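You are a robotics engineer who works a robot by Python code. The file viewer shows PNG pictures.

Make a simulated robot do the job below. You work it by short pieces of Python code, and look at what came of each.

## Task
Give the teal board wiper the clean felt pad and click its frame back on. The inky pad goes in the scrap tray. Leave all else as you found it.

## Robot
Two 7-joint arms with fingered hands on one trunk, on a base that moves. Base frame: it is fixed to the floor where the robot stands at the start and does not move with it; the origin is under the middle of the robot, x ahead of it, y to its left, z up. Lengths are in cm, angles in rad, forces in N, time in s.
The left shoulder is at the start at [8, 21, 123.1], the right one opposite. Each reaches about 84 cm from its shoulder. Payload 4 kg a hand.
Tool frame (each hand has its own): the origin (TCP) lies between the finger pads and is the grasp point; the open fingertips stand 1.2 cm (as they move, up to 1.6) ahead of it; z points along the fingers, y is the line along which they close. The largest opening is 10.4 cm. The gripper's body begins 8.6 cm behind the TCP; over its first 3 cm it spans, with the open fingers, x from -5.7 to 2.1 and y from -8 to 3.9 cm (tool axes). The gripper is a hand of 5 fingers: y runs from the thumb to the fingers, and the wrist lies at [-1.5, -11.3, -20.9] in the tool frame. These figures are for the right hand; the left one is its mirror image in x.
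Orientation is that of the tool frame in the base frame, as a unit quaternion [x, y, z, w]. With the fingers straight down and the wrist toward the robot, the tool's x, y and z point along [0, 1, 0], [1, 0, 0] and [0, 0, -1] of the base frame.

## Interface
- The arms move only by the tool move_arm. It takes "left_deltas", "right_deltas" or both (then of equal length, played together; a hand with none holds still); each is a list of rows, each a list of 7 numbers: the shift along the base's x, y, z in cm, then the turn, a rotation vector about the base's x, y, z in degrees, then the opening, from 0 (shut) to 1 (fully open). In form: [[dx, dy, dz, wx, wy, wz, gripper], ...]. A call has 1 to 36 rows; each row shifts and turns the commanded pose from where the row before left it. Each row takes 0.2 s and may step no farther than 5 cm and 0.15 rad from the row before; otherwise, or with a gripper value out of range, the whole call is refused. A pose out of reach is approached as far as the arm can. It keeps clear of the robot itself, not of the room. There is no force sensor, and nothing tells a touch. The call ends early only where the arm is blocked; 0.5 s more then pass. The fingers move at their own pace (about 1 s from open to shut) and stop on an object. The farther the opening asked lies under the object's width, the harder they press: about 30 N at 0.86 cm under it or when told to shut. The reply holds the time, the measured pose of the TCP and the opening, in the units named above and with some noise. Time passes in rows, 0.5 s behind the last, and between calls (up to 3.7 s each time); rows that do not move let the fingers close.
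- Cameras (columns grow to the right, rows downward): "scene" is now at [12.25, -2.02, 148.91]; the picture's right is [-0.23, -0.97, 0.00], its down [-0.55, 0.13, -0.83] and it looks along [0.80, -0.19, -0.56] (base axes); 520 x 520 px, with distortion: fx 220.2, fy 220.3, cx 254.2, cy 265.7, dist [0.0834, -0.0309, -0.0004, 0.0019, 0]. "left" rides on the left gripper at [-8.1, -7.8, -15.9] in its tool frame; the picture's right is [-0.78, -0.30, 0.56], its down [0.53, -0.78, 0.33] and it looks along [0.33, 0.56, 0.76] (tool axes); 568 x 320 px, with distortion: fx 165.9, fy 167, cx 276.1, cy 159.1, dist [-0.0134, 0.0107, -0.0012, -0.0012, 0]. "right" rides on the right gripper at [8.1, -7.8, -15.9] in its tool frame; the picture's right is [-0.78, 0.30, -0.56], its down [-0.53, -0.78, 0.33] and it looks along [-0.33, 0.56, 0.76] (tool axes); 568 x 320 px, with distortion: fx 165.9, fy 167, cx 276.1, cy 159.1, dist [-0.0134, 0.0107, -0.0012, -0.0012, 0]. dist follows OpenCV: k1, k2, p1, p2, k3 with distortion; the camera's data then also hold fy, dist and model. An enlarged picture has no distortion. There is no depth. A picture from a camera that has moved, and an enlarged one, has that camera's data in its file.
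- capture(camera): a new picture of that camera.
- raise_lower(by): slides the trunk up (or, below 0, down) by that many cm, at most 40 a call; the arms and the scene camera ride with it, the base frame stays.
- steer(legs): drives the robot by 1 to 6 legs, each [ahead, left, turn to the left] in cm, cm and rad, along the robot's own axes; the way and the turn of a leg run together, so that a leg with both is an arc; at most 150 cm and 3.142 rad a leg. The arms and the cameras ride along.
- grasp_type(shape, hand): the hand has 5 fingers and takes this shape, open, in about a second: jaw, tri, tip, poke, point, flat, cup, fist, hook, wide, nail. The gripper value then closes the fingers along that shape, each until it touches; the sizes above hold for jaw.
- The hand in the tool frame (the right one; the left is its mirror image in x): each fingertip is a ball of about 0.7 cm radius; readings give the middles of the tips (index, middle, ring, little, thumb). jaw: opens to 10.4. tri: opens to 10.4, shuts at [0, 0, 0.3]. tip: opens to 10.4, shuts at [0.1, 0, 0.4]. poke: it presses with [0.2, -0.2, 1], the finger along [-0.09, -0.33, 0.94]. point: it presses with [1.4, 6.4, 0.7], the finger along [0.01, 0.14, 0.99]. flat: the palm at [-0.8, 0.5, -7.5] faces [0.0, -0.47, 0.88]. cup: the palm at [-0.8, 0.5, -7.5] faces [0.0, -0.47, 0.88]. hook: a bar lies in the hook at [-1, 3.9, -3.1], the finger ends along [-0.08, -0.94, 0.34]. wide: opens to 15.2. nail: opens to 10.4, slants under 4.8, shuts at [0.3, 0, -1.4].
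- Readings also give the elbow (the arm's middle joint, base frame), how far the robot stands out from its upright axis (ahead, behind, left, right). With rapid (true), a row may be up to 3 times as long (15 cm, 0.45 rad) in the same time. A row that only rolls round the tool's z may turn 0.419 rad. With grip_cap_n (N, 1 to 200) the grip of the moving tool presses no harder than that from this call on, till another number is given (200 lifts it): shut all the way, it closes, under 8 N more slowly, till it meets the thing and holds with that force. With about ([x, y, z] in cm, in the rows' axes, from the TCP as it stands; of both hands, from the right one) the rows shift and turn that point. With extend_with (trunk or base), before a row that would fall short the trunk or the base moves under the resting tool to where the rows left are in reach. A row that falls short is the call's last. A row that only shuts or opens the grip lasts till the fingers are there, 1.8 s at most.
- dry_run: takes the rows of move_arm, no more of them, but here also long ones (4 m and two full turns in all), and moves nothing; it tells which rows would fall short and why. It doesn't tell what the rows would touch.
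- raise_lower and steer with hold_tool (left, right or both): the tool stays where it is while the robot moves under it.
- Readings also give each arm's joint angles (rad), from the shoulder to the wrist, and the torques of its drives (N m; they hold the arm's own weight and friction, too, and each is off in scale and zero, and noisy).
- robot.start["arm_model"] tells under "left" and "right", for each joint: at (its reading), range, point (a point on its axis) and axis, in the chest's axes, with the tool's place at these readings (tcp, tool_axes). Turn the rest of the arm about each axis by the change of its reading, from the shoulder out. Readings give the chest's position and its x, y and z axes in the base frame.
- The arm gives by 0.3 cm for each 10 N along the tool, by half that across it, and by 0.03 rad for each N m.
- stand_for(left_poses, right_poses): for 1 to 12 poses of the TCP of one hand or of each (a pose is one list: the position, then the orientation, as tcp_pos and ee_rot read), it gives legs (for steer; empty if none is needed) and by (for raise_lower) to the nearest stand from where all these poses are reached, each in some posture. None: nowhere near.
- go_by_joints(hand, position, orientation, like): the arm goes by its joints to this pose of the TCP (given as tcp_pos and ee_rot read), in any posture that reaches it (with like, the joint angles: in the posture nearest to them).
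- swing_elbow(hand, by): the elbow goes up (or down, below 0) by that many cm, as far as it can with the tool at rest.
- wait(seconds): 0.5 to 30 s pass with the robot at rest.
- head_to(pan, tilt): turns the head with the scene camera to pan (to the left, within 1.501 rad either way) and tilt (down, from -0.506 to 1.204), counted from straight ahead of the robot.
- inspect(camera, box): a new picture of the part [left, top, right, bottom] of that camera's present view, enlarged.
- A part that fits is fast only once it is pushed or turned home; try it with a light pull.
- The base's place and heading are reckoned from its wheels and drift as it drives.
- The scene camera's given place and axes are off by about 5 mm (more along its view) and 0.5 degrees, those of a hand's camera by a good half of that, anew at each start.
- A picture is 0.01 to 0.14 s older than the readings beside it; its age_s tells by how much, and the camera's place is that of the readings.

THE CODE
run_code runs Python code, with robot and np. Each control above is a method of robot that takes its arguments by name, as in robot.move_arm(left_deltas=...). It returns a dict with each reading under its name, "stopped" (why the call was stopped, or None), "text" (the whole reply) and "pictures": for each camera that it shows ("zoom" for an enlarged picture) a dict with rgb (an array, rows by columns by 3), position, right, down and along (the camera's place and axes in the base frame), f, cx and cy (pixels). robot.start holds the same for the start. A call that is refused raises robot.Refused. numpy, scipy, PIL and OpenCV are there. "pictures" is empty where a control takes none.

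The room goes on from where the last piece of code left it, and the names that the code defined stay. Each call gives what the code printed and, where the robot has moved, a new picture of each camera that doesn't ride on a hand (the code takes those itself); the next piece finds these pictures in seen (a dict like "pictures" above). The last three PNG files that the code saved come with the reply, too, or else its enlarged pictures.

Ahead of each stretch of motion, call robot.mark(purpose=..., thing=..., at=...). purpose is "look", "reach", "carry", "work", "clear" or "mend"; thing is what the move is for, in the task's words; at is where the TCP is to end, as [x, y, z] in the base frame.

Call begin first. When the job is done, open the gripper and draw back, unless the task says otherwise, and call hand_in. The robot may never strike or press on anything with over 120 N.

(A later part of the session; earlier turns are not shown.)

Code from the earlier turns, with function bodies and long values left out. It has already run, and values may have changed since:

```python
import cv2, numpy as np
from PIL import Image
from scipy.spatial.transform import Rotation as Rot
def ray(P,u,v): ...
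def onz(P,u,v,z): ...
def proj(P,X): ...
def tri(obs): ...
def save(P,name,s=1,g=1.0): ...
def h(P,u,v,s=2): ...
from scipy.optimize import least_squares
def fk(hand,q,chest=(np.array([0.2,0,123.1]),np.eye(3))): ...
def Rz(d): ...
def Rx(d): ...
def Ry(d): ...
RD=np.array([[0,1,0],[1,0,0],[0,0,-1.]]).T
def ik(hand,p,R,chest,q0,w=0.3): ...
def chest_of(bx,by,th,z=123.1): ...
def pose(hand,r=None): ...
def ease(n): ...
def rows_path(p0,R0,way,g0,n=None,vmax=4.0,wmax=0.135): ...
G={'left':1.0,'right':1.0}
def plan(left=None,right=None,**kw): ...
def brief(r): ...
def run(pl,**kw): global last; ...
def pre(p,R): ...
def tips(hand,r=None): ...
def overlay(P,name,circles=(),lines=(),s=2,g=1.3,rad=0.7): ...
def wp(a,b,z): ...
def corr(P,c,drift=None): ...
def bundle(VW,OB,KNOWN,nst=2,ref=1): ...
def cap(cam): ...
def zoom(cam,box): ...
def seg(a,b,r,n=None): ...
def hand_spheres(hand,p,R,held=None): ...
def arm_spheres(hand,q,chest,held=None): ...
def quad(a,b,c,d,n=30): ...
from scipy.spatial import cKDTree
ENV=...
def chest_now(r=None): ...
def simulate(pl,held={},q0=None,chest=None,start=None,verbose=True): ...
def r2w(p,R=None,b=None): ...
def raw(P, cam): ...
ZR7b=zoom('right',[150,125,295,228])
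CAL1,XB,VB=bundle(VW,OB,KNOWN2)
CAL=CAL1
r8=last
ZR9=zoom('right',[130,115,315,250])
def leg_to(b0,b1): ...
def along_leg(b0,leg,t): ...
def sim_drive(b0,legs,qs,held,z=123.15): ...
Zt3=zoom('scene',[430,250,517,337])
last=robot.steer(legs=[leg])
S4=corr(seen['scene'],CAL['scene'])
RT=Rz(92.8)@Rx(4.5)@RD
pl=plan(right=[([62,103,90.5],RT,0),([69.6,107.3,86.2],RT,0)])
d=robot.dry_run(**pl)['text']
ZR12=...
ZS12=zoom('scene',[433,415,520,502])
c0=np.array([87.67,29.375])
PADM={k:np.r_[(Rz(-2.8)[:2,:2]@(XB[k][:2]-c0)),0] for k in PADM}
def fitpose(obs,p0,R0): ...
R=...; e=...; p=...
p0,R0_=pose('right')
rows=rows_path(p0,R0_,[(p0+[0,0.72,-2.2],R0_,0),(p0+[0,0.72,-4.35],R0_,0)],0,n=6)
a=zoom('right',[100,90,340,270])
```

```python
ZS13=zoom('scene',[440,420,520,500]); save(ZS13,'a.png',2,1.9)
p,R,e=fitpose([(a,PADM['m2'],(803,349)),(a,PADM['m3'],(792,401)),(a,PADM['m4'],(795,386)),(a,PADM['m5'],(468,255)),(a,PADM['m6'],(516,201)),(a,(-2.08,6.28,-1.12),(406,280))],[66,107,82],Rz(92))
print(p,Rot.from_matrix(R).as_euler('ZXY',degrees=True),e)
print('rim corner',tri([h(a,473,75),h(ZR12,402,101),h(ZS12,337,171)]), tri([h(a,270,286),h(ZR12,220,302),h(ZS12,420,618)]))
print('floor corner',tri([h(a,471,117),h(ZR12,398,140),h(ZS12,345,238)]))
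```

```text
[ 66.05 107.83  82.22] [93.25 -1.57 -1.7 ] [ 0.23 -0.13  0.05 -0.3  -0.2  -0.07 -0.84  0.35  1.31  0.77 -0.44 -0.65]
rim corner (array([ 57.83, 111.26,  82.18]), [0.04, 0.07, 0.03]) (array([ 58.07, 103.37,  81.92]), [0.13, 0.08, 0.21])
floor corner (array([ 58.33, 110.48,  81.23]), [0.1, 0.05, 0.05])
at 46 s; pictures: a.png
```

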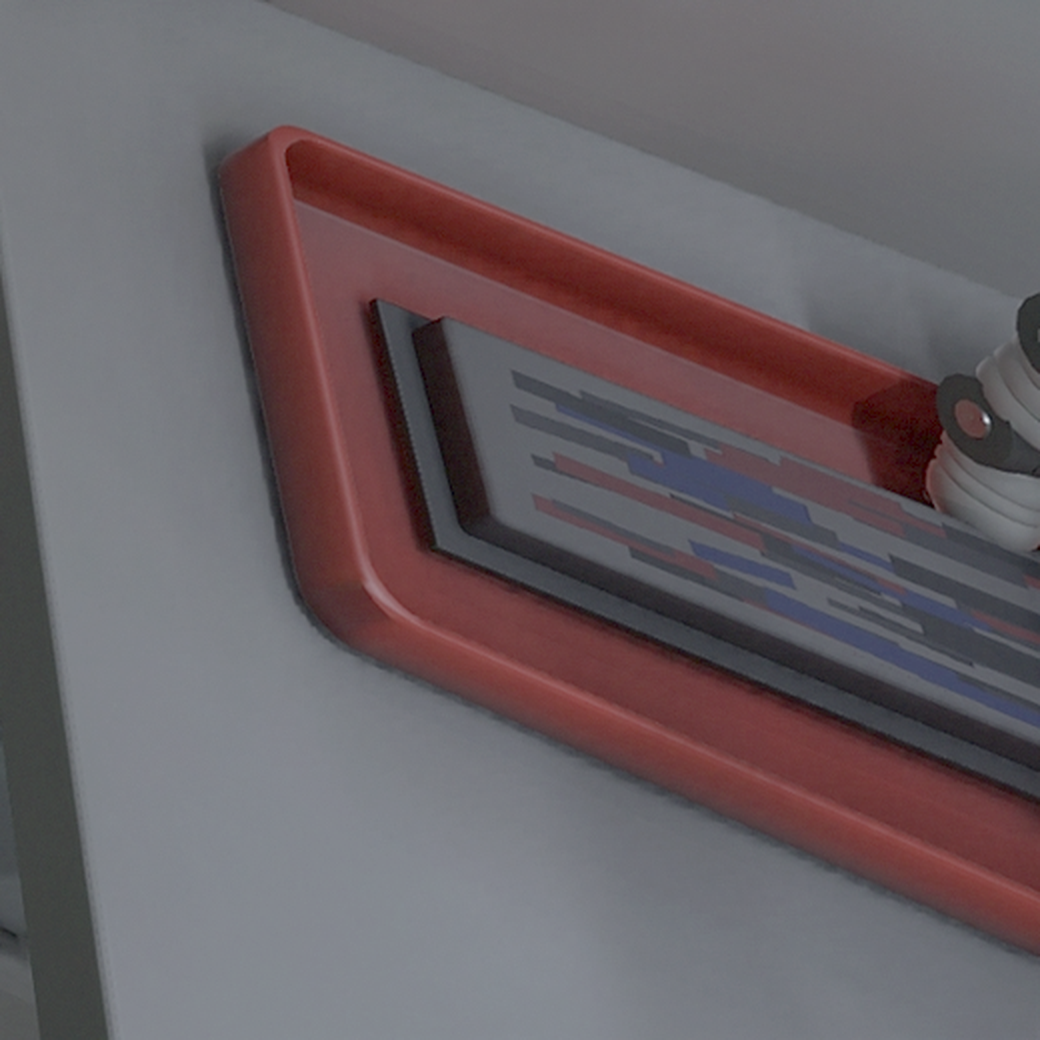

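```python
Rt_p,Rt_R=r2w([34,-25,92],Rx(4.5)@RD)
robot.mark(purpose="clear", thing="inky pad", at=[float(x) for x in Rt_p])
p0,R0_=pose('right')
rows=[[0,0,0.4,0,0,0,0.0],[0,0,0,0,0,0,0.42],[0,0,0.15,0,0,0,0.42]]
rows+=rows_path(p0,R0_,[(p0+[0,0,2.8],R0_,0.42),(p0+[-5,-3,7.5],R0_,0.5),(Rt_p,Rt_R,0.55)],0.42)
pl=dict(right_deltas=rows); print(len(rows),robot.dry_run(**pl)['text'])
r=run(pl)
ZS14=zoom('scene',[433,415,520,502]); save(ZS14,'a.png',2,1.9)
```

```text
13 every row is in reach
right fingertips at the last pose, as now bent (base frame): [[47.5, 98.1, 91.7], [49.3, 98.1, 91.5], [51.4, 95.8, 98.4], [52.7, 95.6, 98.8], [48.4, 93.7, 91.8]]
t 50.6 stopped None
left [-2.13, 95.87, 92.02] [0.002, 0.999, 0.0, -0.035] w 4.32 elbow [3.63, 61.4, 94.54] 
   q [0.031, -0.229, 0.264, 2.398, 0.168, -1.532, -0.248] 
   tau [-0.13, 1.52, 0.17, 5.15, 0.08, 0.95, 0.05] 
   tips [[-0.84, 2.95, 0.46], [0.9, 2.86, 0.32], [2.45, -0.43, -6.54], [3.7, -0.48, -7.13], [0.08, -3.53, 0.33]]
right [48.31, 95.93, 92.12] [-0.003, 0.999, -0.006, -0.041] w 5.66 elbow [42.96, 62.96, 94.14] 
   q [0.155, -0.183, 0.26, 2.365, 0.344, -1.607, -0.258] 
   tau [-0.22, 1.82, -0.66, 4.16, 0.3, 0.74, 0.06] 
   tips [[0.86, 3.52, 0.41], [-0.84, 3.49, 0.43], [-2.49, -0.7, -5.52], [-3.64, -0.79, -6.12], [0.0, -3.64, 0.23]]
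base [23.57, 62.18, 1.573] chest [23.78, 62.48, 123.17] [40.6, 27.0, 31.4, 32.5]
at 51 s; pictures: scene, a.png
```

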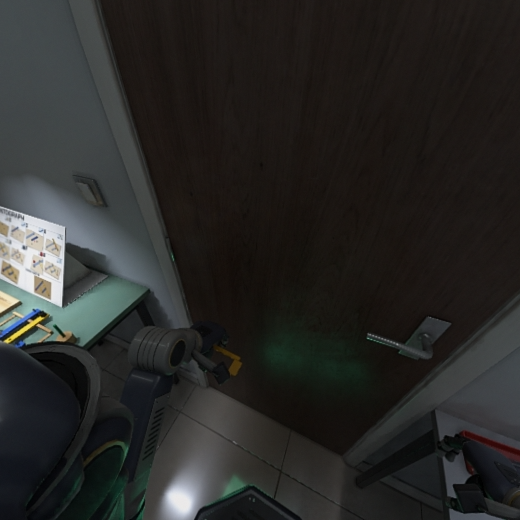

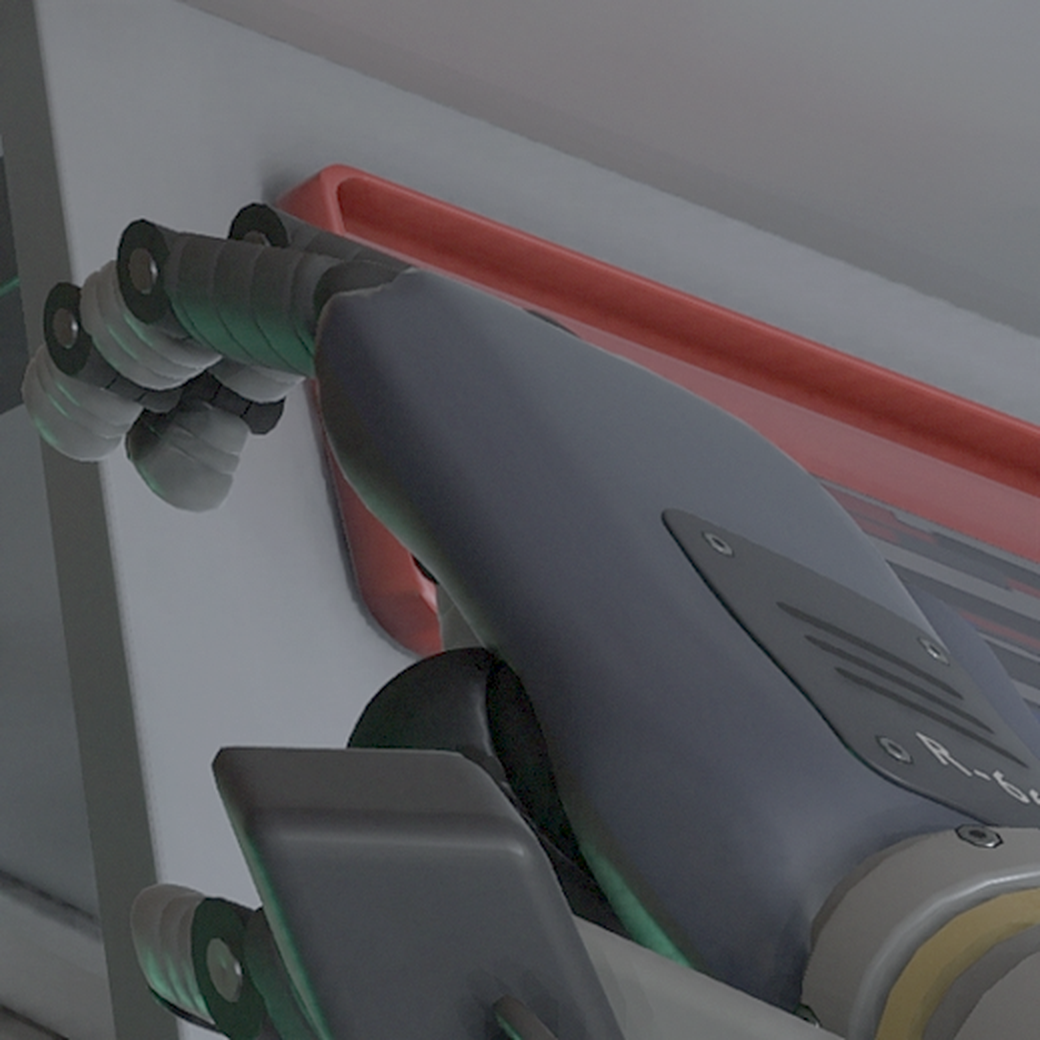

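```python
bn=last['robot x, y, heading']; bA=[18,0.5,np.pi/2]; bB=[33.7,1.5,0.35]
legs=[leg_to(bn,bA),leg_to(bA,bB)]; print(np.array(legs))
sim_drive(bn,legs,{k:np.array(last[k+'_joint angles']) for k in ('left','right')},{'left':'frame'})
robot.mark(purpose="reach", thing="clean felt pad", at=[76.4,7.4,81.4])
last=robot.steer(legs=legs); brief(last)
S5=cap('scene'); R15=cap('right'); L15=cap('left')
ZS15=zoom('scene',[265,285,395,435]); save(ZS15,'a.png',2,1.5)
save(R15,'b.png',2,1.3); save(L15,'c.png',2,1.3)
```

```text
[[-61.67   5.64  -0.  ]
 [ 10.46 -13.09  -1.22]]
('left', 'sheet1') (5.5, 1, 1.0, array([61., 38., 92.]), array([33.7 ,  1.5 ,  0.35]))
('left', 'strut') (7.6, 1, 1.0, array([62., 38., 95.]), array([33.7 ,  1.5 ,  0.35]))
('left', 'desk') (10.1, 1, 1.0, array([57., 30., 91.]), array([33.7 ,  1.5 ,  0.35]))
('left', 'wallL') (13.6, 0, 0.0, array([ -3., 101.,  95.]), array([23.57, 62.18,  1.57]))
('right', 'sheet1') (8.0, 1, 0.33, array([61., 28., 92.]), array([22.94,  3.01,  1.16]))
('right', 'strut') (12.9, 1, 0.29, array([60., 31., 95.]), array([22.27,  2.81,  1.21]))
('right', 'desk') (10.9, 1, 1.0, array([78., -9., 92.]), array([33.7 ,  1.5 ,  0.35]))
t 57.2 stopped None
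left [56.26, 38.13, 92.09] [0.567, 0.823, 0.02, -0.03] w 4.32 elbow [26.24, 20.77, 94.39] 
   q [0.031, -0.229, 0.264, 2.398, 0.168, -1.532, -0.248] 
   tau [0.29, 1.2, 0.23, 5.38, 0.16, 1.05, 0.03] 
   tips [[-0.9, 2.82, 0.45], [0.9, 2.86, 0.32], [2.45, -0.43, -6.54], [3.7, -0.48, -7.13], [0.08, -3.53, 0.33]]
right [74.51, -8.8, 92.11] [0.562, 0.826, 0.017, -0.037] w 5.66 elbow [41.98, -15.93, 93.61] 
   q [0.155, -0.183, 0.26, 2.365, 0.344, -1.607, -0.258] 
   tau [-0.85, 2.26, -0.85, 4.43, 0.14, 0.67, 0.14] 
   tips [[0.86, 3.52, 0.41], [-0.84, 3.49, 0.43], [-2.49, -0.7, -5.52], [-3.64, -0.79, -6.12], [0.0, -3.64, 0.23]]
base [34.21, 1.66, 0.369] chest [34.26, 2.02, 123.22] [40.5, 27.0, 31.4, 32.4]
at 57 s; pictures: scene, a.png, b.png, c.png
```

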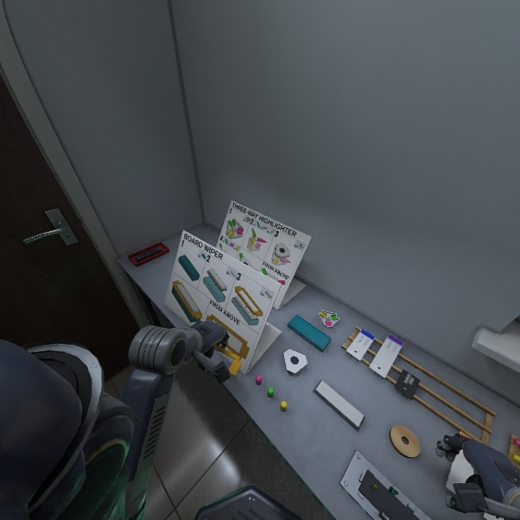

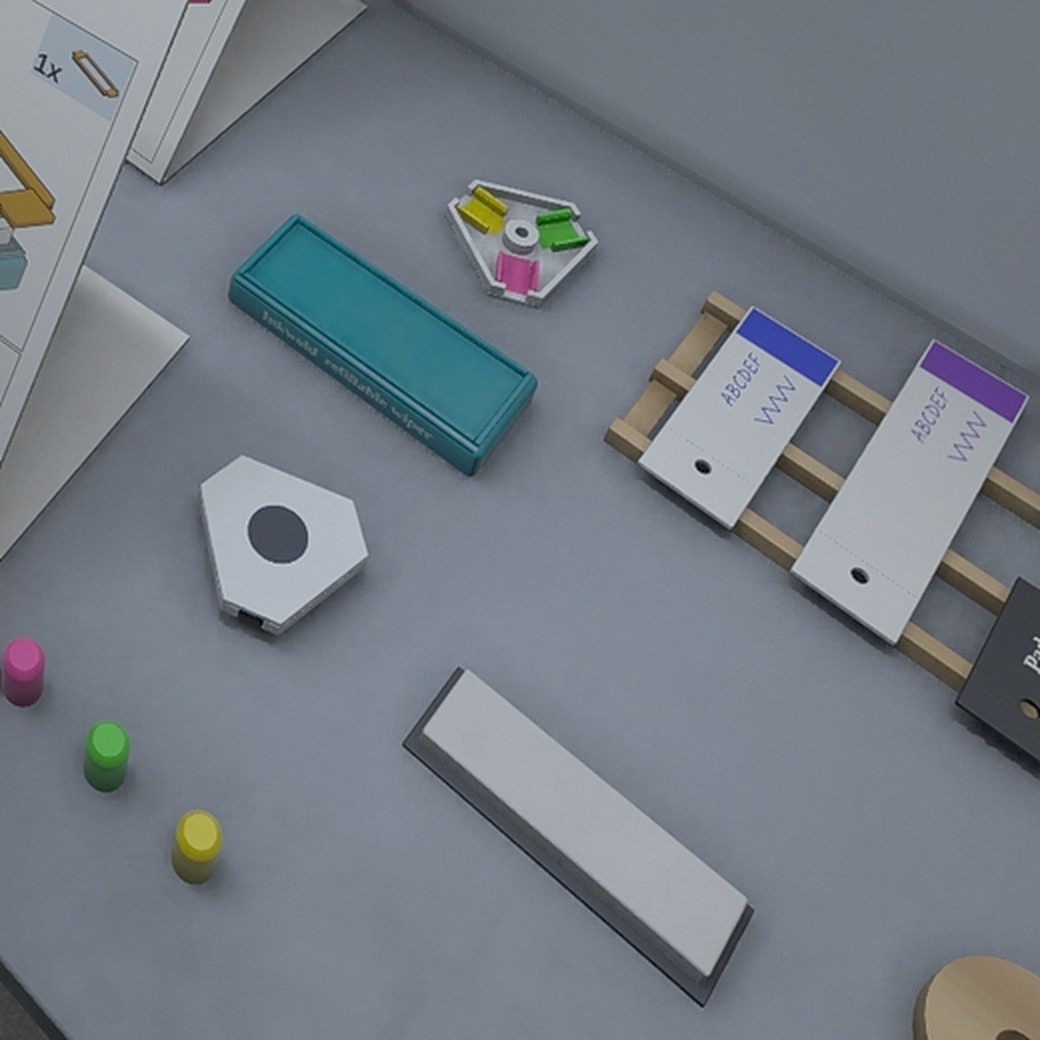

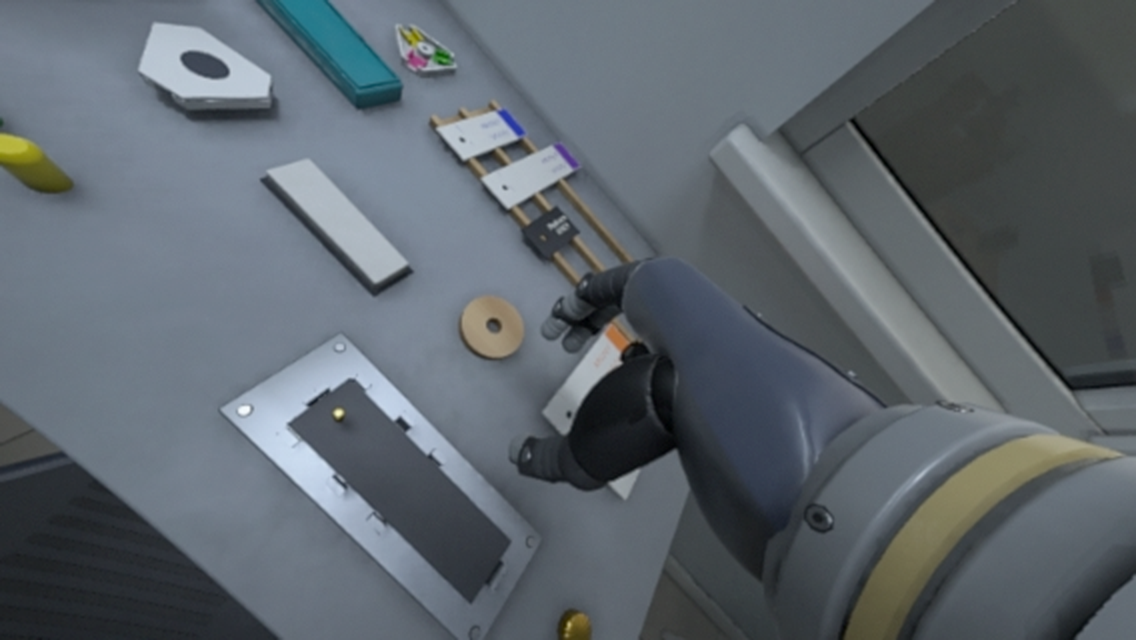

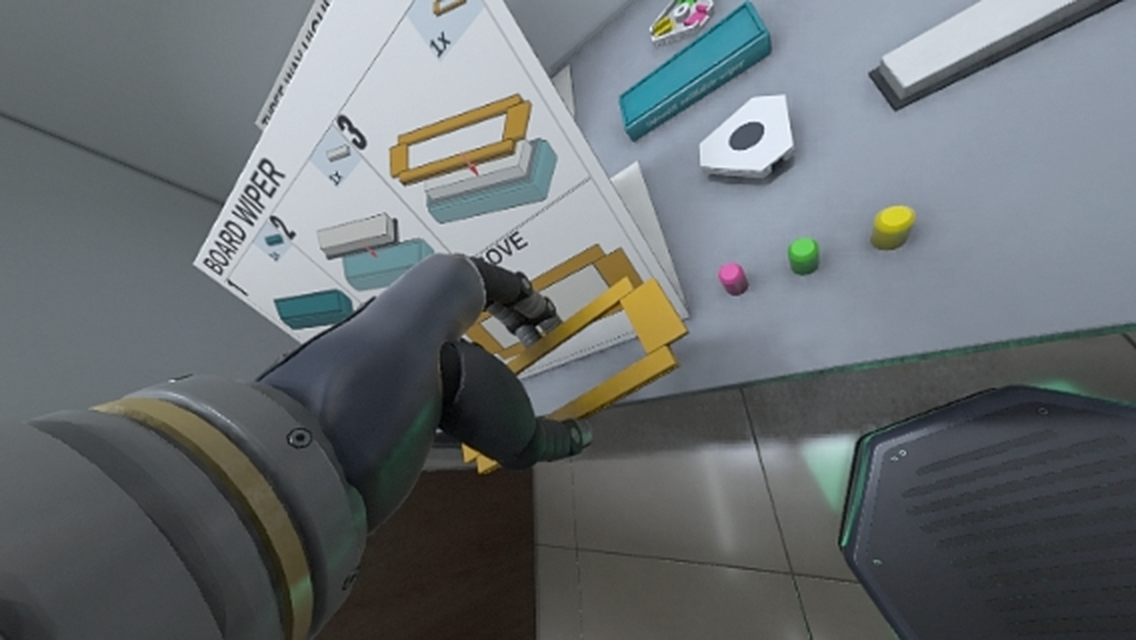

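```python
obs=[(ZS15,'lid',(278,534)),(ZS15,'hub',(521,232)),(ZS15,'foot',(189,339)),(ZS15,'bluehole',(703,466)),(ZS15,'purplehole',(859,575)),(ZS15,'foot2',(367,9)),(ZS15,'pbNL',(402,744)),(ZS15,'pbNR',(704,1005)),(ZS15,'pbFR',(754,910)),(ZS15,'pbFL',(460,667)),
(R15,'lid',(205,64)),(R15,'bluehole',(462,140)),(R15,'purplehole',(506,187)),(R15,'disc',(494,325)),(R15,'screw',(339,347)),(R15,'pbNR',(375,294)),(R15,'pbFR',(413,270)),(R15,'pbNL',(260,179)),
(L15,'lid',(747,135)),(L15,'foot',(637,161)),(L15,'pbFL',(867,73)),(L15,'pbNL',(894,109))]
D=np.array([onz(*h(P,*uv),XB[n][2])-XB[n] for P,n,uv in obs])
for (P,n,uv),d in zip(obs,D): print(n,d)
A=np.array([XB[n][:2] for _,n,_ in obs]); c0=np.array([80,20.])
def f(x): return (((A-c0)@Rz(np.degrees(x[2]))[:2,:2].T+c0+x[:2])-(A+D[:,:2])).ravel()
dr=least_squares(f,[0,0,0]).x; print(dr,np.degrees(dr[2]))
def n2(X): X=np.array(X,float); return (X-[80,20,0])@Rz(np.degrees(dr[2])).T+[80+dr[0],20+dr[1],0]
PB=n2([XB[k] for k in ('pbNR','pbFR','pbFL','pbNL')]); print(PB,PB.mean(0),np.degrees(np.arctan2(PB[0,0]-PB[3,0]+PB[1,0]-PB[2,0],PB[3,1]-PB[0,1]+PB[2,1]-PB[1,1])))
ENV2={k:n2(v) for k,v in ENV.items()}; TREE={k:cKDTree(v) for k,v in ENV2.items()}
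```

```text
lid [-0.13 -0.21  0.  ]
hub [-0.18 -0.27  0.  ]
foot [-0.18 -0.25  0.  ]
bluehole [-0.16 -0.27  0.  ]
purplehole [-0.21 -0.27  0.  ]
foot2 [-0.21 -0.42  0.  ]
pbNL [-0.22 -0.2   0.  ]
pbNR [-0.15 -0.23  0.  ]
pbFR [-0.17 -0.24  0.  ]
pbFL [-0.12 -0.29  0.  ]
lid [-0.18  0.04  0.  ]
bluehole [-0.32 -0.22  0.  ]
purplehole [-0.08 -0.17  0.  ]
disc [-0.26 -0.13  0.  ]
screw [-0.29 -0.09  0.  ]
pbNR [-0.09 -0.01  0.  ]
pbFR [-0.26  0.02  0.  ]
pbNL [-0.23 -0.07  0.  ]
lid [-0.04 -0.35  0.  ]
foot [ 0.04 -0.24  0.  ]
pbFL [-0.09 -0.21  0.  ]
pbNL [-0.04 -0.24  0.  ]
[-0.15 -0.19 -0.  ] -0.21475556114831187
[[74.28  4.54 80.11]
 [78.42  4.75 80.12]
 [77.77 17.3  80.16]
 [73.65 17.07 80.12]] [76.03 10.92 80.13] 2.903085730241213
at 57 s; pictures: none, as the robot has not moved
```

```python
PC=np.array([76.03,10.97,0]); yawp=2.9
RQ2=Rz(yawp)@Ry(-1.2)@Rx(4.5)@RD
pP=PC+Rz(yawp)@np.array([0.1,-3.6,0])+[0,0,81.33]
robot.mark(purpose="reach", thing="clean felt pad", at=[float(x) for x in pP])
rows=rows_path(*pose('right'),[(pP+[-0.3,-2.5,5.5],RQ2,0.52),(pP+[0,0,1.6],RQ2,0.5)],G['right'])
rows+= [[0,0,-0.9,0,0,0,0.49],[0,0,-0.5,0,0,0,0.48],[0,0,-0.2,0,0,0,0.48]]
pl=dict(right_deltas=rows); d=robot.dry_run(**pl)['text']; print(d); st=simulate(pl,{'left':'frame'})
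r=run(pl); print(tips('right'))
ZR16=zoom('right',[150,115,315,240])
def padlines(c,yaw,ztop):
    W=lambda a,b,z:np.array([c[0],c[1],0])+Rz(yaw)@np.array([a,b,0])+[0,0,z]
    return [[W(-1.7,-5.9,ztop),W(1.7,-5.9,ztop),W(1.7,5.9,ztop),W(-1.7,5.9,ztop)],[W(-2.07,-6.28,ztop-1.13),W(2.07,-6.28,ztop-1.13),W(2.07,6.28,ztop-1.13),W(-2.07,6.28,ztop-1.13)]]
overlay(ZR16,'a.png',circles=tips('right')[[0,1,4]],lines=padlines(PC,yawp,81.26))
```

```text
every row is in reach
right fingertips at the last pose, as now bent (base frame): [[79.8, 8.5, 81.1], [79.9, 6.8, 80.9], [75.7, 4.4, 86.6], [75.6, 3.3, 87.2], [72.8, 7.3, 80.9]]
('left', 'sheet1') (np.float64(5.9), 9, array([60., 39., 92.]))
('left', 'strut') (np.float64(7.9), 0, array([61., 39., 95.]))
('left', 'desk') (np.float64(10.1), 0, array([60., 32., 91.]))
('right', 'desk') (np.float64(0.2), 9, array([72.,  7., 81.]))
left q [ 0.03 -0.23  0.26  2.4   0.17 -1.53 -0.25] elbow [26.11 20.5  94.45]
right q [-0.21 -0.1  -0.26  1.87 -0.45 -1.26  0.84] elbow [ 45.4  -17.86  93.56]
t 59.5 stopped None
left [56.09, 38.12, 91.97] [0.566, 0.824, 0.021, -0.029] w 4.34 elbow [26.12, 20.37, 94.36] 
   q [0.031, -0.23, 0.264, 2.396, 0.168, -1.529, -0.248] 
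   tau [0.05, 2.12, 0.21, 5.47, 0.09, 0.87, 0.07] 
   tips [[-0.9, 2.82, 0.45], [0.9, 2.86, 0.32], [2.45, -0.43, -6.54], [3.7, -0.48, -7.13], [-0.07, -3.46, 0.32]]
right [76.21, 7.58, 82.39] [0.687, 0.726, 0.035, -0.026] w 5.1 elbow [45.78, -17.39, 93.32] 
   q [-0.195, -0.084, -0.281, 1.906, -0.435, -1.3, 0.817] 
   tau [-0.34, -0.67, -0.89, -1.25, 0.09, -0.68, -0.17] 
   tips [[0.8, 3.2, 0.38], [-0.85, 3.2, 0.39], [-2.49, -0.7, -5.52], [-3.61, -0.73, -6.14], [-0.11, -3.37, 0.23]]
base [34.2, 1.65, 0.369] chest [34.0, 1.89, 123.18] [47.4, 27.0, 31.4, 28.8]
[[79.36  8.58 82.13]
 [79.46  6.94 81.98]
 [75.59  4.59 87.66]
 [75.62  3.42 88.19]
 [72.85  7.31 82.1 ]]
at 60 s; pictures: scene, a.png
```

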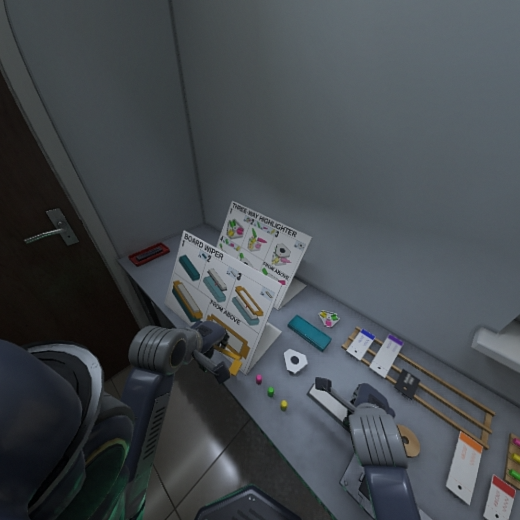

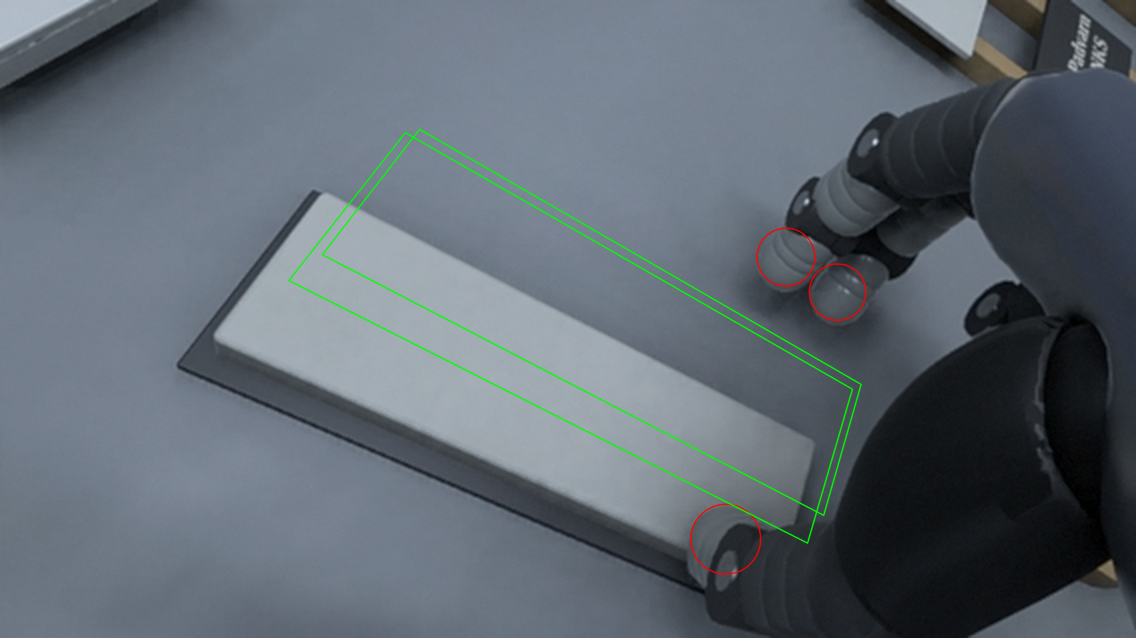

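```python
R16=cap('right'); L16=cap('left')
lm=[n2(XB[k]) for k in ('lid','hub','bluehole','purplehole','disc','screw','foot')]
overlay(R16,'a.png',circles=lm,lines=padlines(PC,yawp,81.26),rad=0.4)
overlay(L16,'b.png',circles=lm+list(tips('right')[[0,1,4]]),lines=padlines(PC,yawp,81.26),rad=0.4)
ZS16=zoom('scene',[275,340,435,500]); overlay(ZS16,'c.png',circles=lm,lines=padlines(PC,yawp,81.26),rad=0.4)
```

```text
at 60 s; pictures: a.png, b.png, c.png
```

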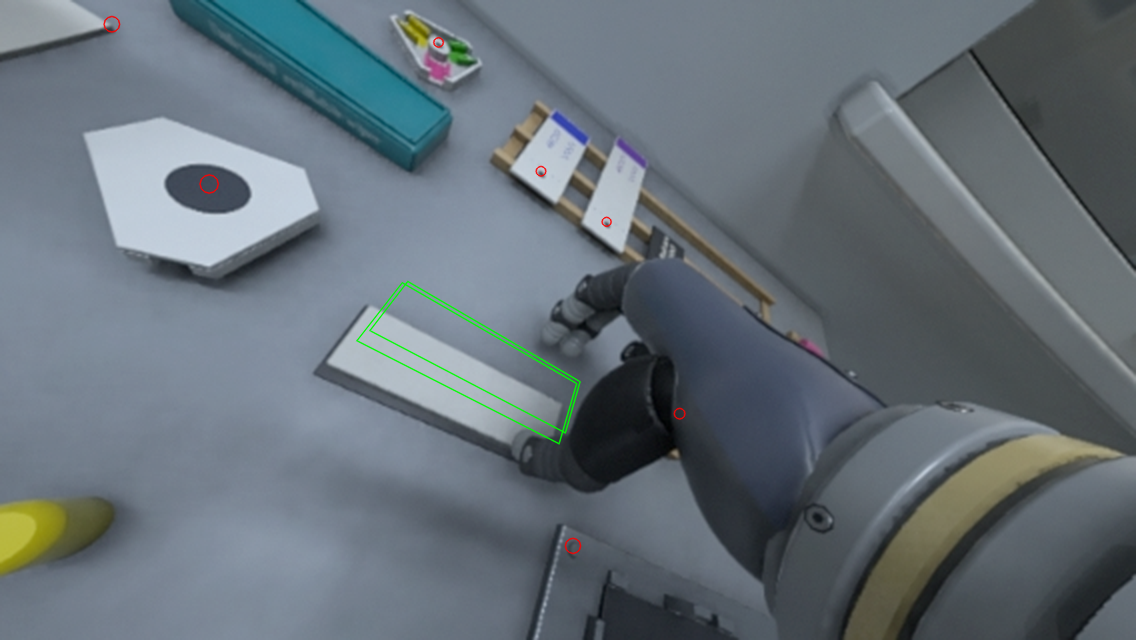

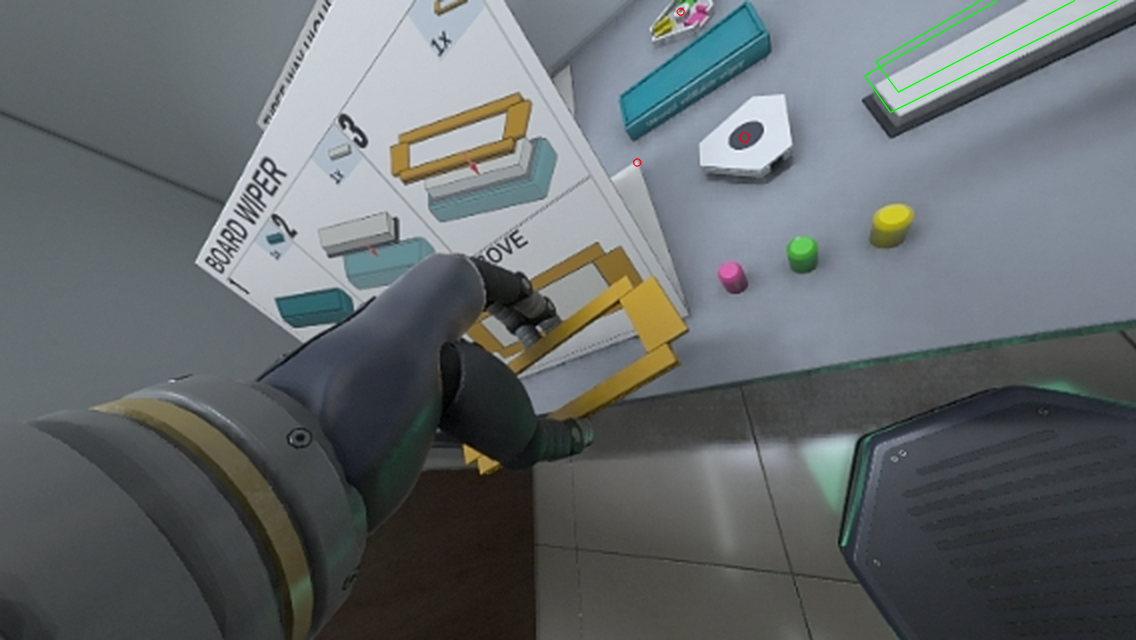

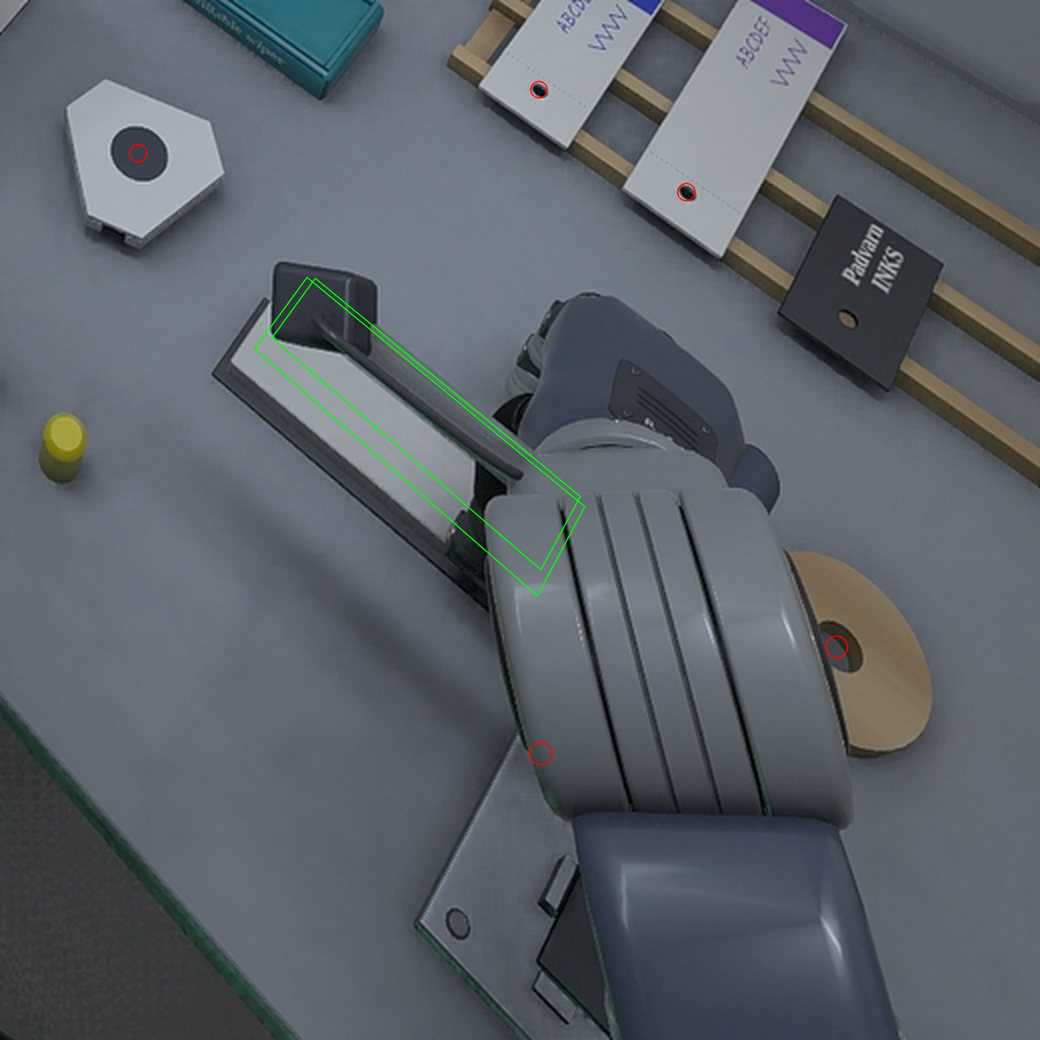

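```python
print(np.array(rows).round(2))
print(np.array(r8['right_fingertips']))
def padfit(obs,c,yaw):
    def f(x):
        return np.concatenate([(proj(P,np.array([x[0],x[1],x[3]])+Rz(x[2])@np.array(X))[0]+.5)*2-.5-uv for P,X,uv in obs])
    s=least_squares(f,[c[0],c[1],yaw,81.26]); return s.x,s.fun
print(padfit([(ZR16,(-2.07,6.28,-1.13),(177,365)),(ZR16,(2.07,6.28,-1.13),(315,190)),(ZR16,(1.7,-5.88,0),(816,439)),(ZR16,(-1.7,5.88,0),(212,337)),(ZS16,(-2.07,6.28,-1.13),(213,374)),(ZS16,(2.07,6.28,-1.13),(264,298))],PC,3))
print(last['text'])
```

```text
[[ 0.21  1.98 -0.1   0.06 -0.38 -3.59  0.55]
 [ 0.33  3.04 -0.55  0.09 -0.56 -5.3   0.55]
 [ 0.36  3.33 -1.21  0.09 -0.55 -5.2   0.54]
 [ 0.34  3.05 -1.72  0.06 -0.37 -3.52  0.53]
 [ 0.28  2.42 -1.83  0.02 -0.11 -1.06  0.52]
 [ 0.19  1.58 -2.19  0.    0.    0.    0.51]
 [ 0.1   0.79 -1.59  0.    0.    0.    0.5 ]
 [ 0.    0.   -0.9   0.    0.    0.    0.49]
 [ 0.    0.   -0.5   0.    0.    0.    0.48]
 [ 0.    0.   -0.2   0.    0.    0.    0.48]]
[[ 0.8   2.01  0.47]
 [-0.91  2.25  0.38]
 [-2.46 -0.66 -5.97]
 [-3.59 -0.68 -6.62]
 [ 0.13 -2.44  0.22]]
(array([73.95, 11.52,  4.54, 81.3 ]), array([ 0.93, -2.64, -1.79, -1.59,  0.72,  0.29, -0.67, -0.14, -0.45,
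        4.  ,  0.81,  4.32]))
t: 59.5
left_tcp_pos: [56.09, 38.12, 91.97]
left_ee_rot: [0.566, 0.824, 0.021, -0.029]
left_gripper_width: 4.34
left_shape: tri
left_fingertips: [[-0.9, 2.82, 0.45], [0.9, 2.86, 0.32], [2.45, -0.43, -6.54], [3.7, -0.48, -7.13], [-0.07, -3.46, 0.32]]
left_joint angles: [0.031, -0.23, 0.264, 2.396, 0.168, -1.529, -0.248]
left_joint torques: [0.05, 2.12, 0.21, 5.47, 0.09, 0.87, 0.07]
left_elbow: [26.12, 20.37, 94.36]
right_tcp_pos: [76.21, 7.58, 82.39]
right_ee_rot: [0.687, 0.726, 0.035, -0.026]
right_gripper_width: 5.1
right_shape: tri
right_fingertips: [[0.8, 3.2, 0.38], [-0.85, 3.2, 0.39], [-2.49, -0.7, -5.52], [-3.61, -0.73, -6.14], [-0.11, -3.37, 0.23]]
right_joint angles: [-0.195, -0.084, -0.281, 1.906, -0.435, -1.3, 0.817]
right_joint torques: [-0.34, -0.67, -0.89, -1.25, 0.09, -0.68, -0.17]
right_elbow: [45.78, -17.39, 93.32]
right joints allow a turn about the tool's z of: [1.047, -4.363]
trunk travel left (down, up): [-60.6, 23.4]
robot x, y, heading: [34.2, 1.65, 0.369]
stands out: [47.4, 27.0, 31.4, 28.8]
chest position: [34.0, 1.89, 123.18]
chest axes: [[0.9321, 0.3622, 0.0008], [-0.3622, 0.9321, -0.0005], [-0.0009, 0.0002, 1.0]]
head pan, tilt: [0.45, 0.7]
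at 60 s; pictures: none, as the robot has not moved
```

```python
PC=np.array([73.95,11.52,0]); yawp=4.5
pP2=PC+Rz(yawp)@np.array([0.1,-3.6,0])+[0,0,81.35]
dlt=pP2-pP
robot.mark(purpose="mend", thing="clean felt pad", at=[float(x) for x in pP2])
rows=[[0,0,1.0,0,0,0,0.48],[0,0,0.9,0,0,0,0.48],[dlt[0]*.35,dlt[1]*.35,0.3,0,0,0.6,0.48],[dlt[0]*.45,dlt[1]*.45,0,0,0,0.7,0.48],[dlt[0]*.2,dlt[1]*.2,-0.4,0,0,0.3,0.48]]
r=run(dict(right_deltas=[[float(x) for x in w] for w in rows])); print(tips('right'))
ZR17=zoom('right',[150,115,315,240])
overlay(ZR17,'a.png',circles=tips('right')[[0,1,4]],lines=padlines(PC,yawp,81.28))
```

```text
t 60.9 stopped None
left [56.31, 38.22, 92.06] [0.566, 0.824, 0.02, -0.03] w 4.34 elbow [26.39, 20.69, 94.36] 
   q [0.031, -0.229, 0.264, 2.398, 0.168, -1.532, -0.248] 
   tau [0.01, 1.22, 0.1, 5.31, 0.07, 1.01, 0.07] 
   tips [[-0.9, 2.82, 0.45], [0.9, 2.86, 0.32], [2.45, -0.43, -6.54], [3.7, -0.48, -7.13], [0.04, -3.55, 0.25]]
right [74.24, 7.94, 83.05] [0.679, 0.733, 0.035, -0.024] w 4.93 elbow [45.19, -18.46, 93.58] 
   q [-0.227, -0.12, -0.316, 1.958, -0.475, -1.332, 0.845] 
   tau [-0.62, 4.14, -1.01, 4.77, -0.6, 0.56, 0.15] 
   tips [[0.8, 3.2, 0.38], [-0.85, 3.2, 0.39], [-2.49, -0.7, -5.52], [-3.61, -0.73, -6.14], [-0.02, -3.24, 0.32]]
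base [34.21, 1.65, 0.369] chest [34.24, 2.05, 123.14] [45.7, 27.0, 31.4, 29.5]
[[77.37  9.01 82.8 ]
 [77.5   7.37 82.65]
 [73.67  4.95 88.33]
 [73.71  3.78 88.86]
 [71.02  7.7  82.67]]
at 61 s; pictures: scene, a.png
```

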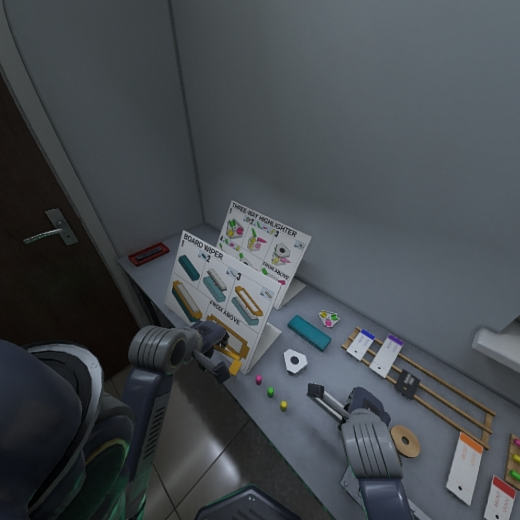

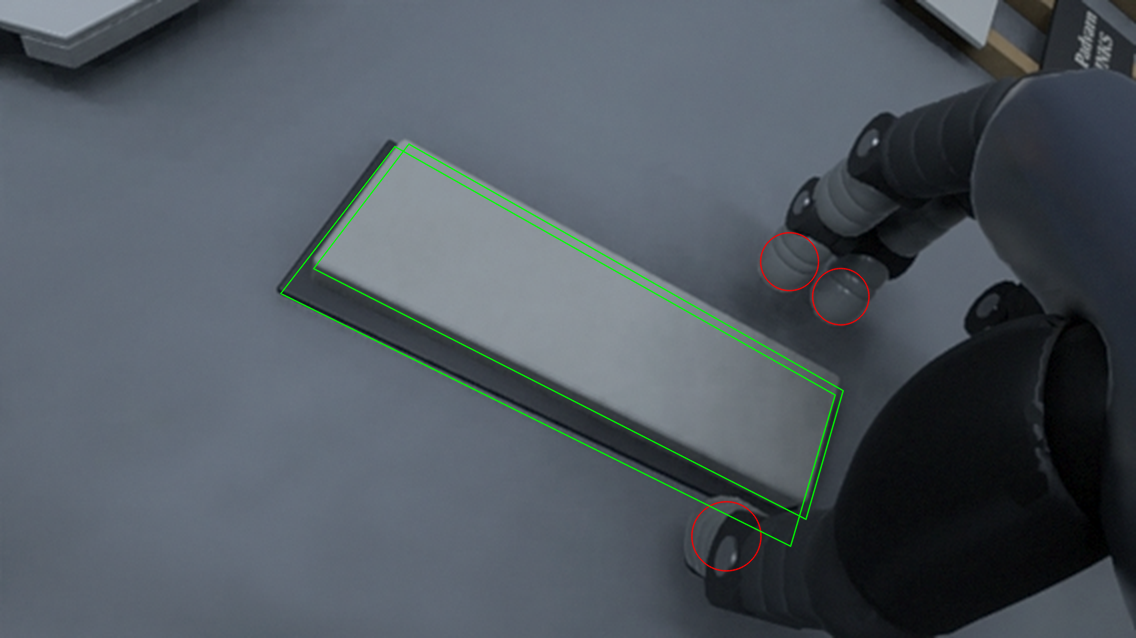

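```python
x,e=padfit([(ZR17,(-2.07,6.28,-1.13),(277,290)),(ZR17,(2.07,6.28,-1.13),(390,140)),(ZR17,(1.7,-5.88,0),(840,380)),(ZR17,(-1.7,5.88,0),(311,263)),(ZR17,(1.7,5.88,0),(403,138))],PC,4); print(x,e)
tgt=np.array([x[0],x[1],0])+Rz(x[2])@np.array([0.1,-3.6,0])+[0,0,81.35]
p0,R0_=pose('right'); d=tgt-p0; print(d)
robot.mark(purpose="reach", thing="clean felt pad", at=[float(v) for v in tgt])
rows=[[d[0]*.6,d[1]*.6,d[2]*.35,0,0,0.3,0.48],[d[0]*.4,d[1]*.4,d[2]*.45,0,0,0.2,0.48],[0,0,d[2]*.2,0,0,0,0.48],[0,0,0,0,0,0,0.0]]
r=run(dict(right_deltas=[[float(v) for v in w] for w in rows]),grip_cap_n=12); print(tips('right'))
ZR18=zoom('right',[150,115,315,240]); save(ZR18,'a.png',2,1.4); r18=last
```

```text
[74.06 11.66  5.3  81.32] [-0.14 -1.33 -0.86  0.6   0.27 -0.28 -0.38  0.72  1.17  0.3 ]
[ 0.26  0.14 -1.7 ]
t 63.3 stopped None
left [56.31, 38.22, 92.05] [0.566, 0.824, 0.02, -0.03] w 4.33 elbow [26.39, 20.69, 94.36] 
   q [0.031, -0.229, 0.264, 2.398, 0.168, -1.532, -0.248] 
   tau [-0.07, 1.69, 0.3, 5.3, 0.07, 0.98, 0.07] 
   tips [[-0.99, 2.97, 0.33], [0.89, 3.06, 0.41], [2.45, -0.43, -6.54], [3.7, -0.48, -7.13], [0.04, -3.55, 0.25]]
right [74.46, 8.03, 81.41] [0.676, 0.736, 0.034, -0.024] w 2.93 elbow [44.84, -18.41, 93.61] 
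   q [-0.223, -0.133, -0.309, 1.911, -0.475, -1.271, 0.853] 
   tau [-0.61, 3.26, -0.99, 5.1, -0.66, 0.53, 0.14] 
   tips [[0.78, 2.2, 0.43], [-0.85, 2.23, 0.44], [-2.49, -0.67, -5.95], [-3.59, -0.77, -6.53], [0.03, -2.21, 0.26]]
base [34.21, 1.65, 0.369] chest [34.25, 2.05, 123.14] [45.4, 27.0, 31.4, 29.4]
[[76.59  9.03 81.08]
 [76.76  7.41 80.94]
 [73.94  5.01 87.13]
 [73.93  3.86 87.61]
 [72.26  7.9  81.11]]
at 63 s; pictures: scene, a.png
```

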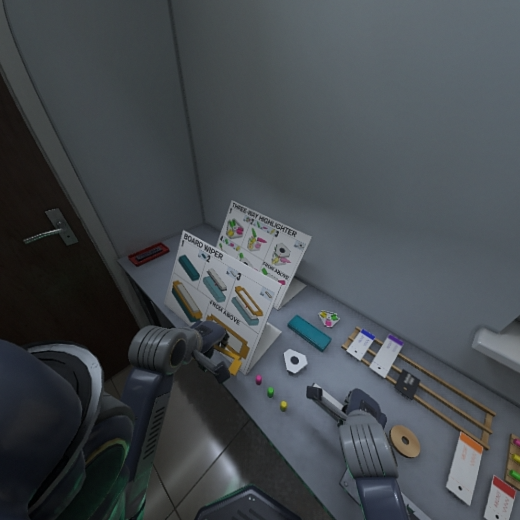

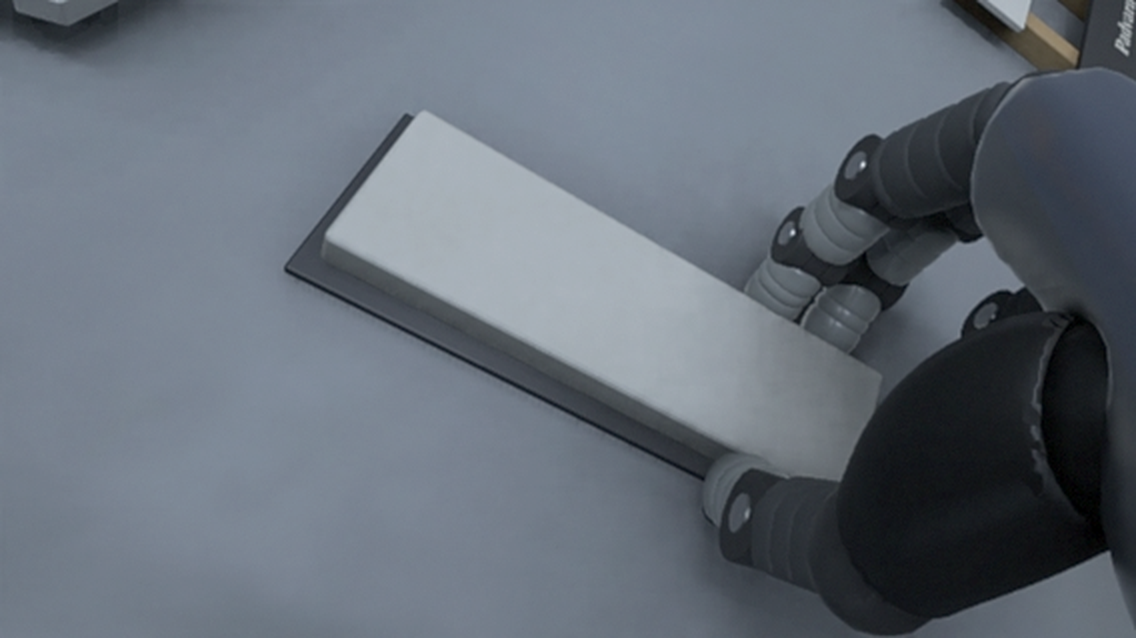

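```python
def crop(P,box,s,name,g=1.5,grid=True,lines=(),pts=()):
    """crop in 2x coordinates, enlarge; grid labels in 2x coordinates"""
    im=(np.clip(P['rgb']/255.,0,1)**(1/g)*255).astype(np.uint8)
    x0,y0,x1,y1=box
    M=np.array([[2*s,0,(0.5-x0)*s],[0,2*s,(0.5-y0)*s]],float)
    out=cv2.warpAffine(im,M,(int((x1-x0)*s),int((y1-y0)*s)),flags=cv2.INTER_CUBIC)
    if grid:
        for x in range(int(np.ceil(x0/20))*20,x1,20):
            cv2.line(out,(int((x-x0)*s),0),(int((x-x0)*s),8),(255,255,0),1); cv2.putText(out,str(x),(int((x-x0)*s)-12,20),0,0.38,(255,255,0),1)
        for y in range(int(np.ceil(y0/20))*20,y1,20):
            cv2.line(out,(0,int((y-y0)*s)),(8,int((y-y0)*s)),(255,255,0),1); cv2.putText(out,str(y),(10,int((y-y0)*s)+4),0,0.38,(255,255,0),1)
    for L,col in lines:
        U=((proj(P,L)+.5)*2-.5-[x0,y0])*s
        cv2.polylines(out,[np.clip(U*16,-1e7,1e7).astype(np.int32)],True,col,1,cv2.LINE_AA,4)
    if name: Image.fromarray(out).save(name)
    return out
crop(ZR9,(90,0,400,240),3.5,'a.png',1.3)
crop(ZR7b,(160,40,460,340),3.3,'b.png',1.5)
ZLb=zoom('left',[300,0,395,72]); save(ZLb,'c.png',2,1.5)
```

```text
at 63 s; pictures: a.png, b.png, c.png
```

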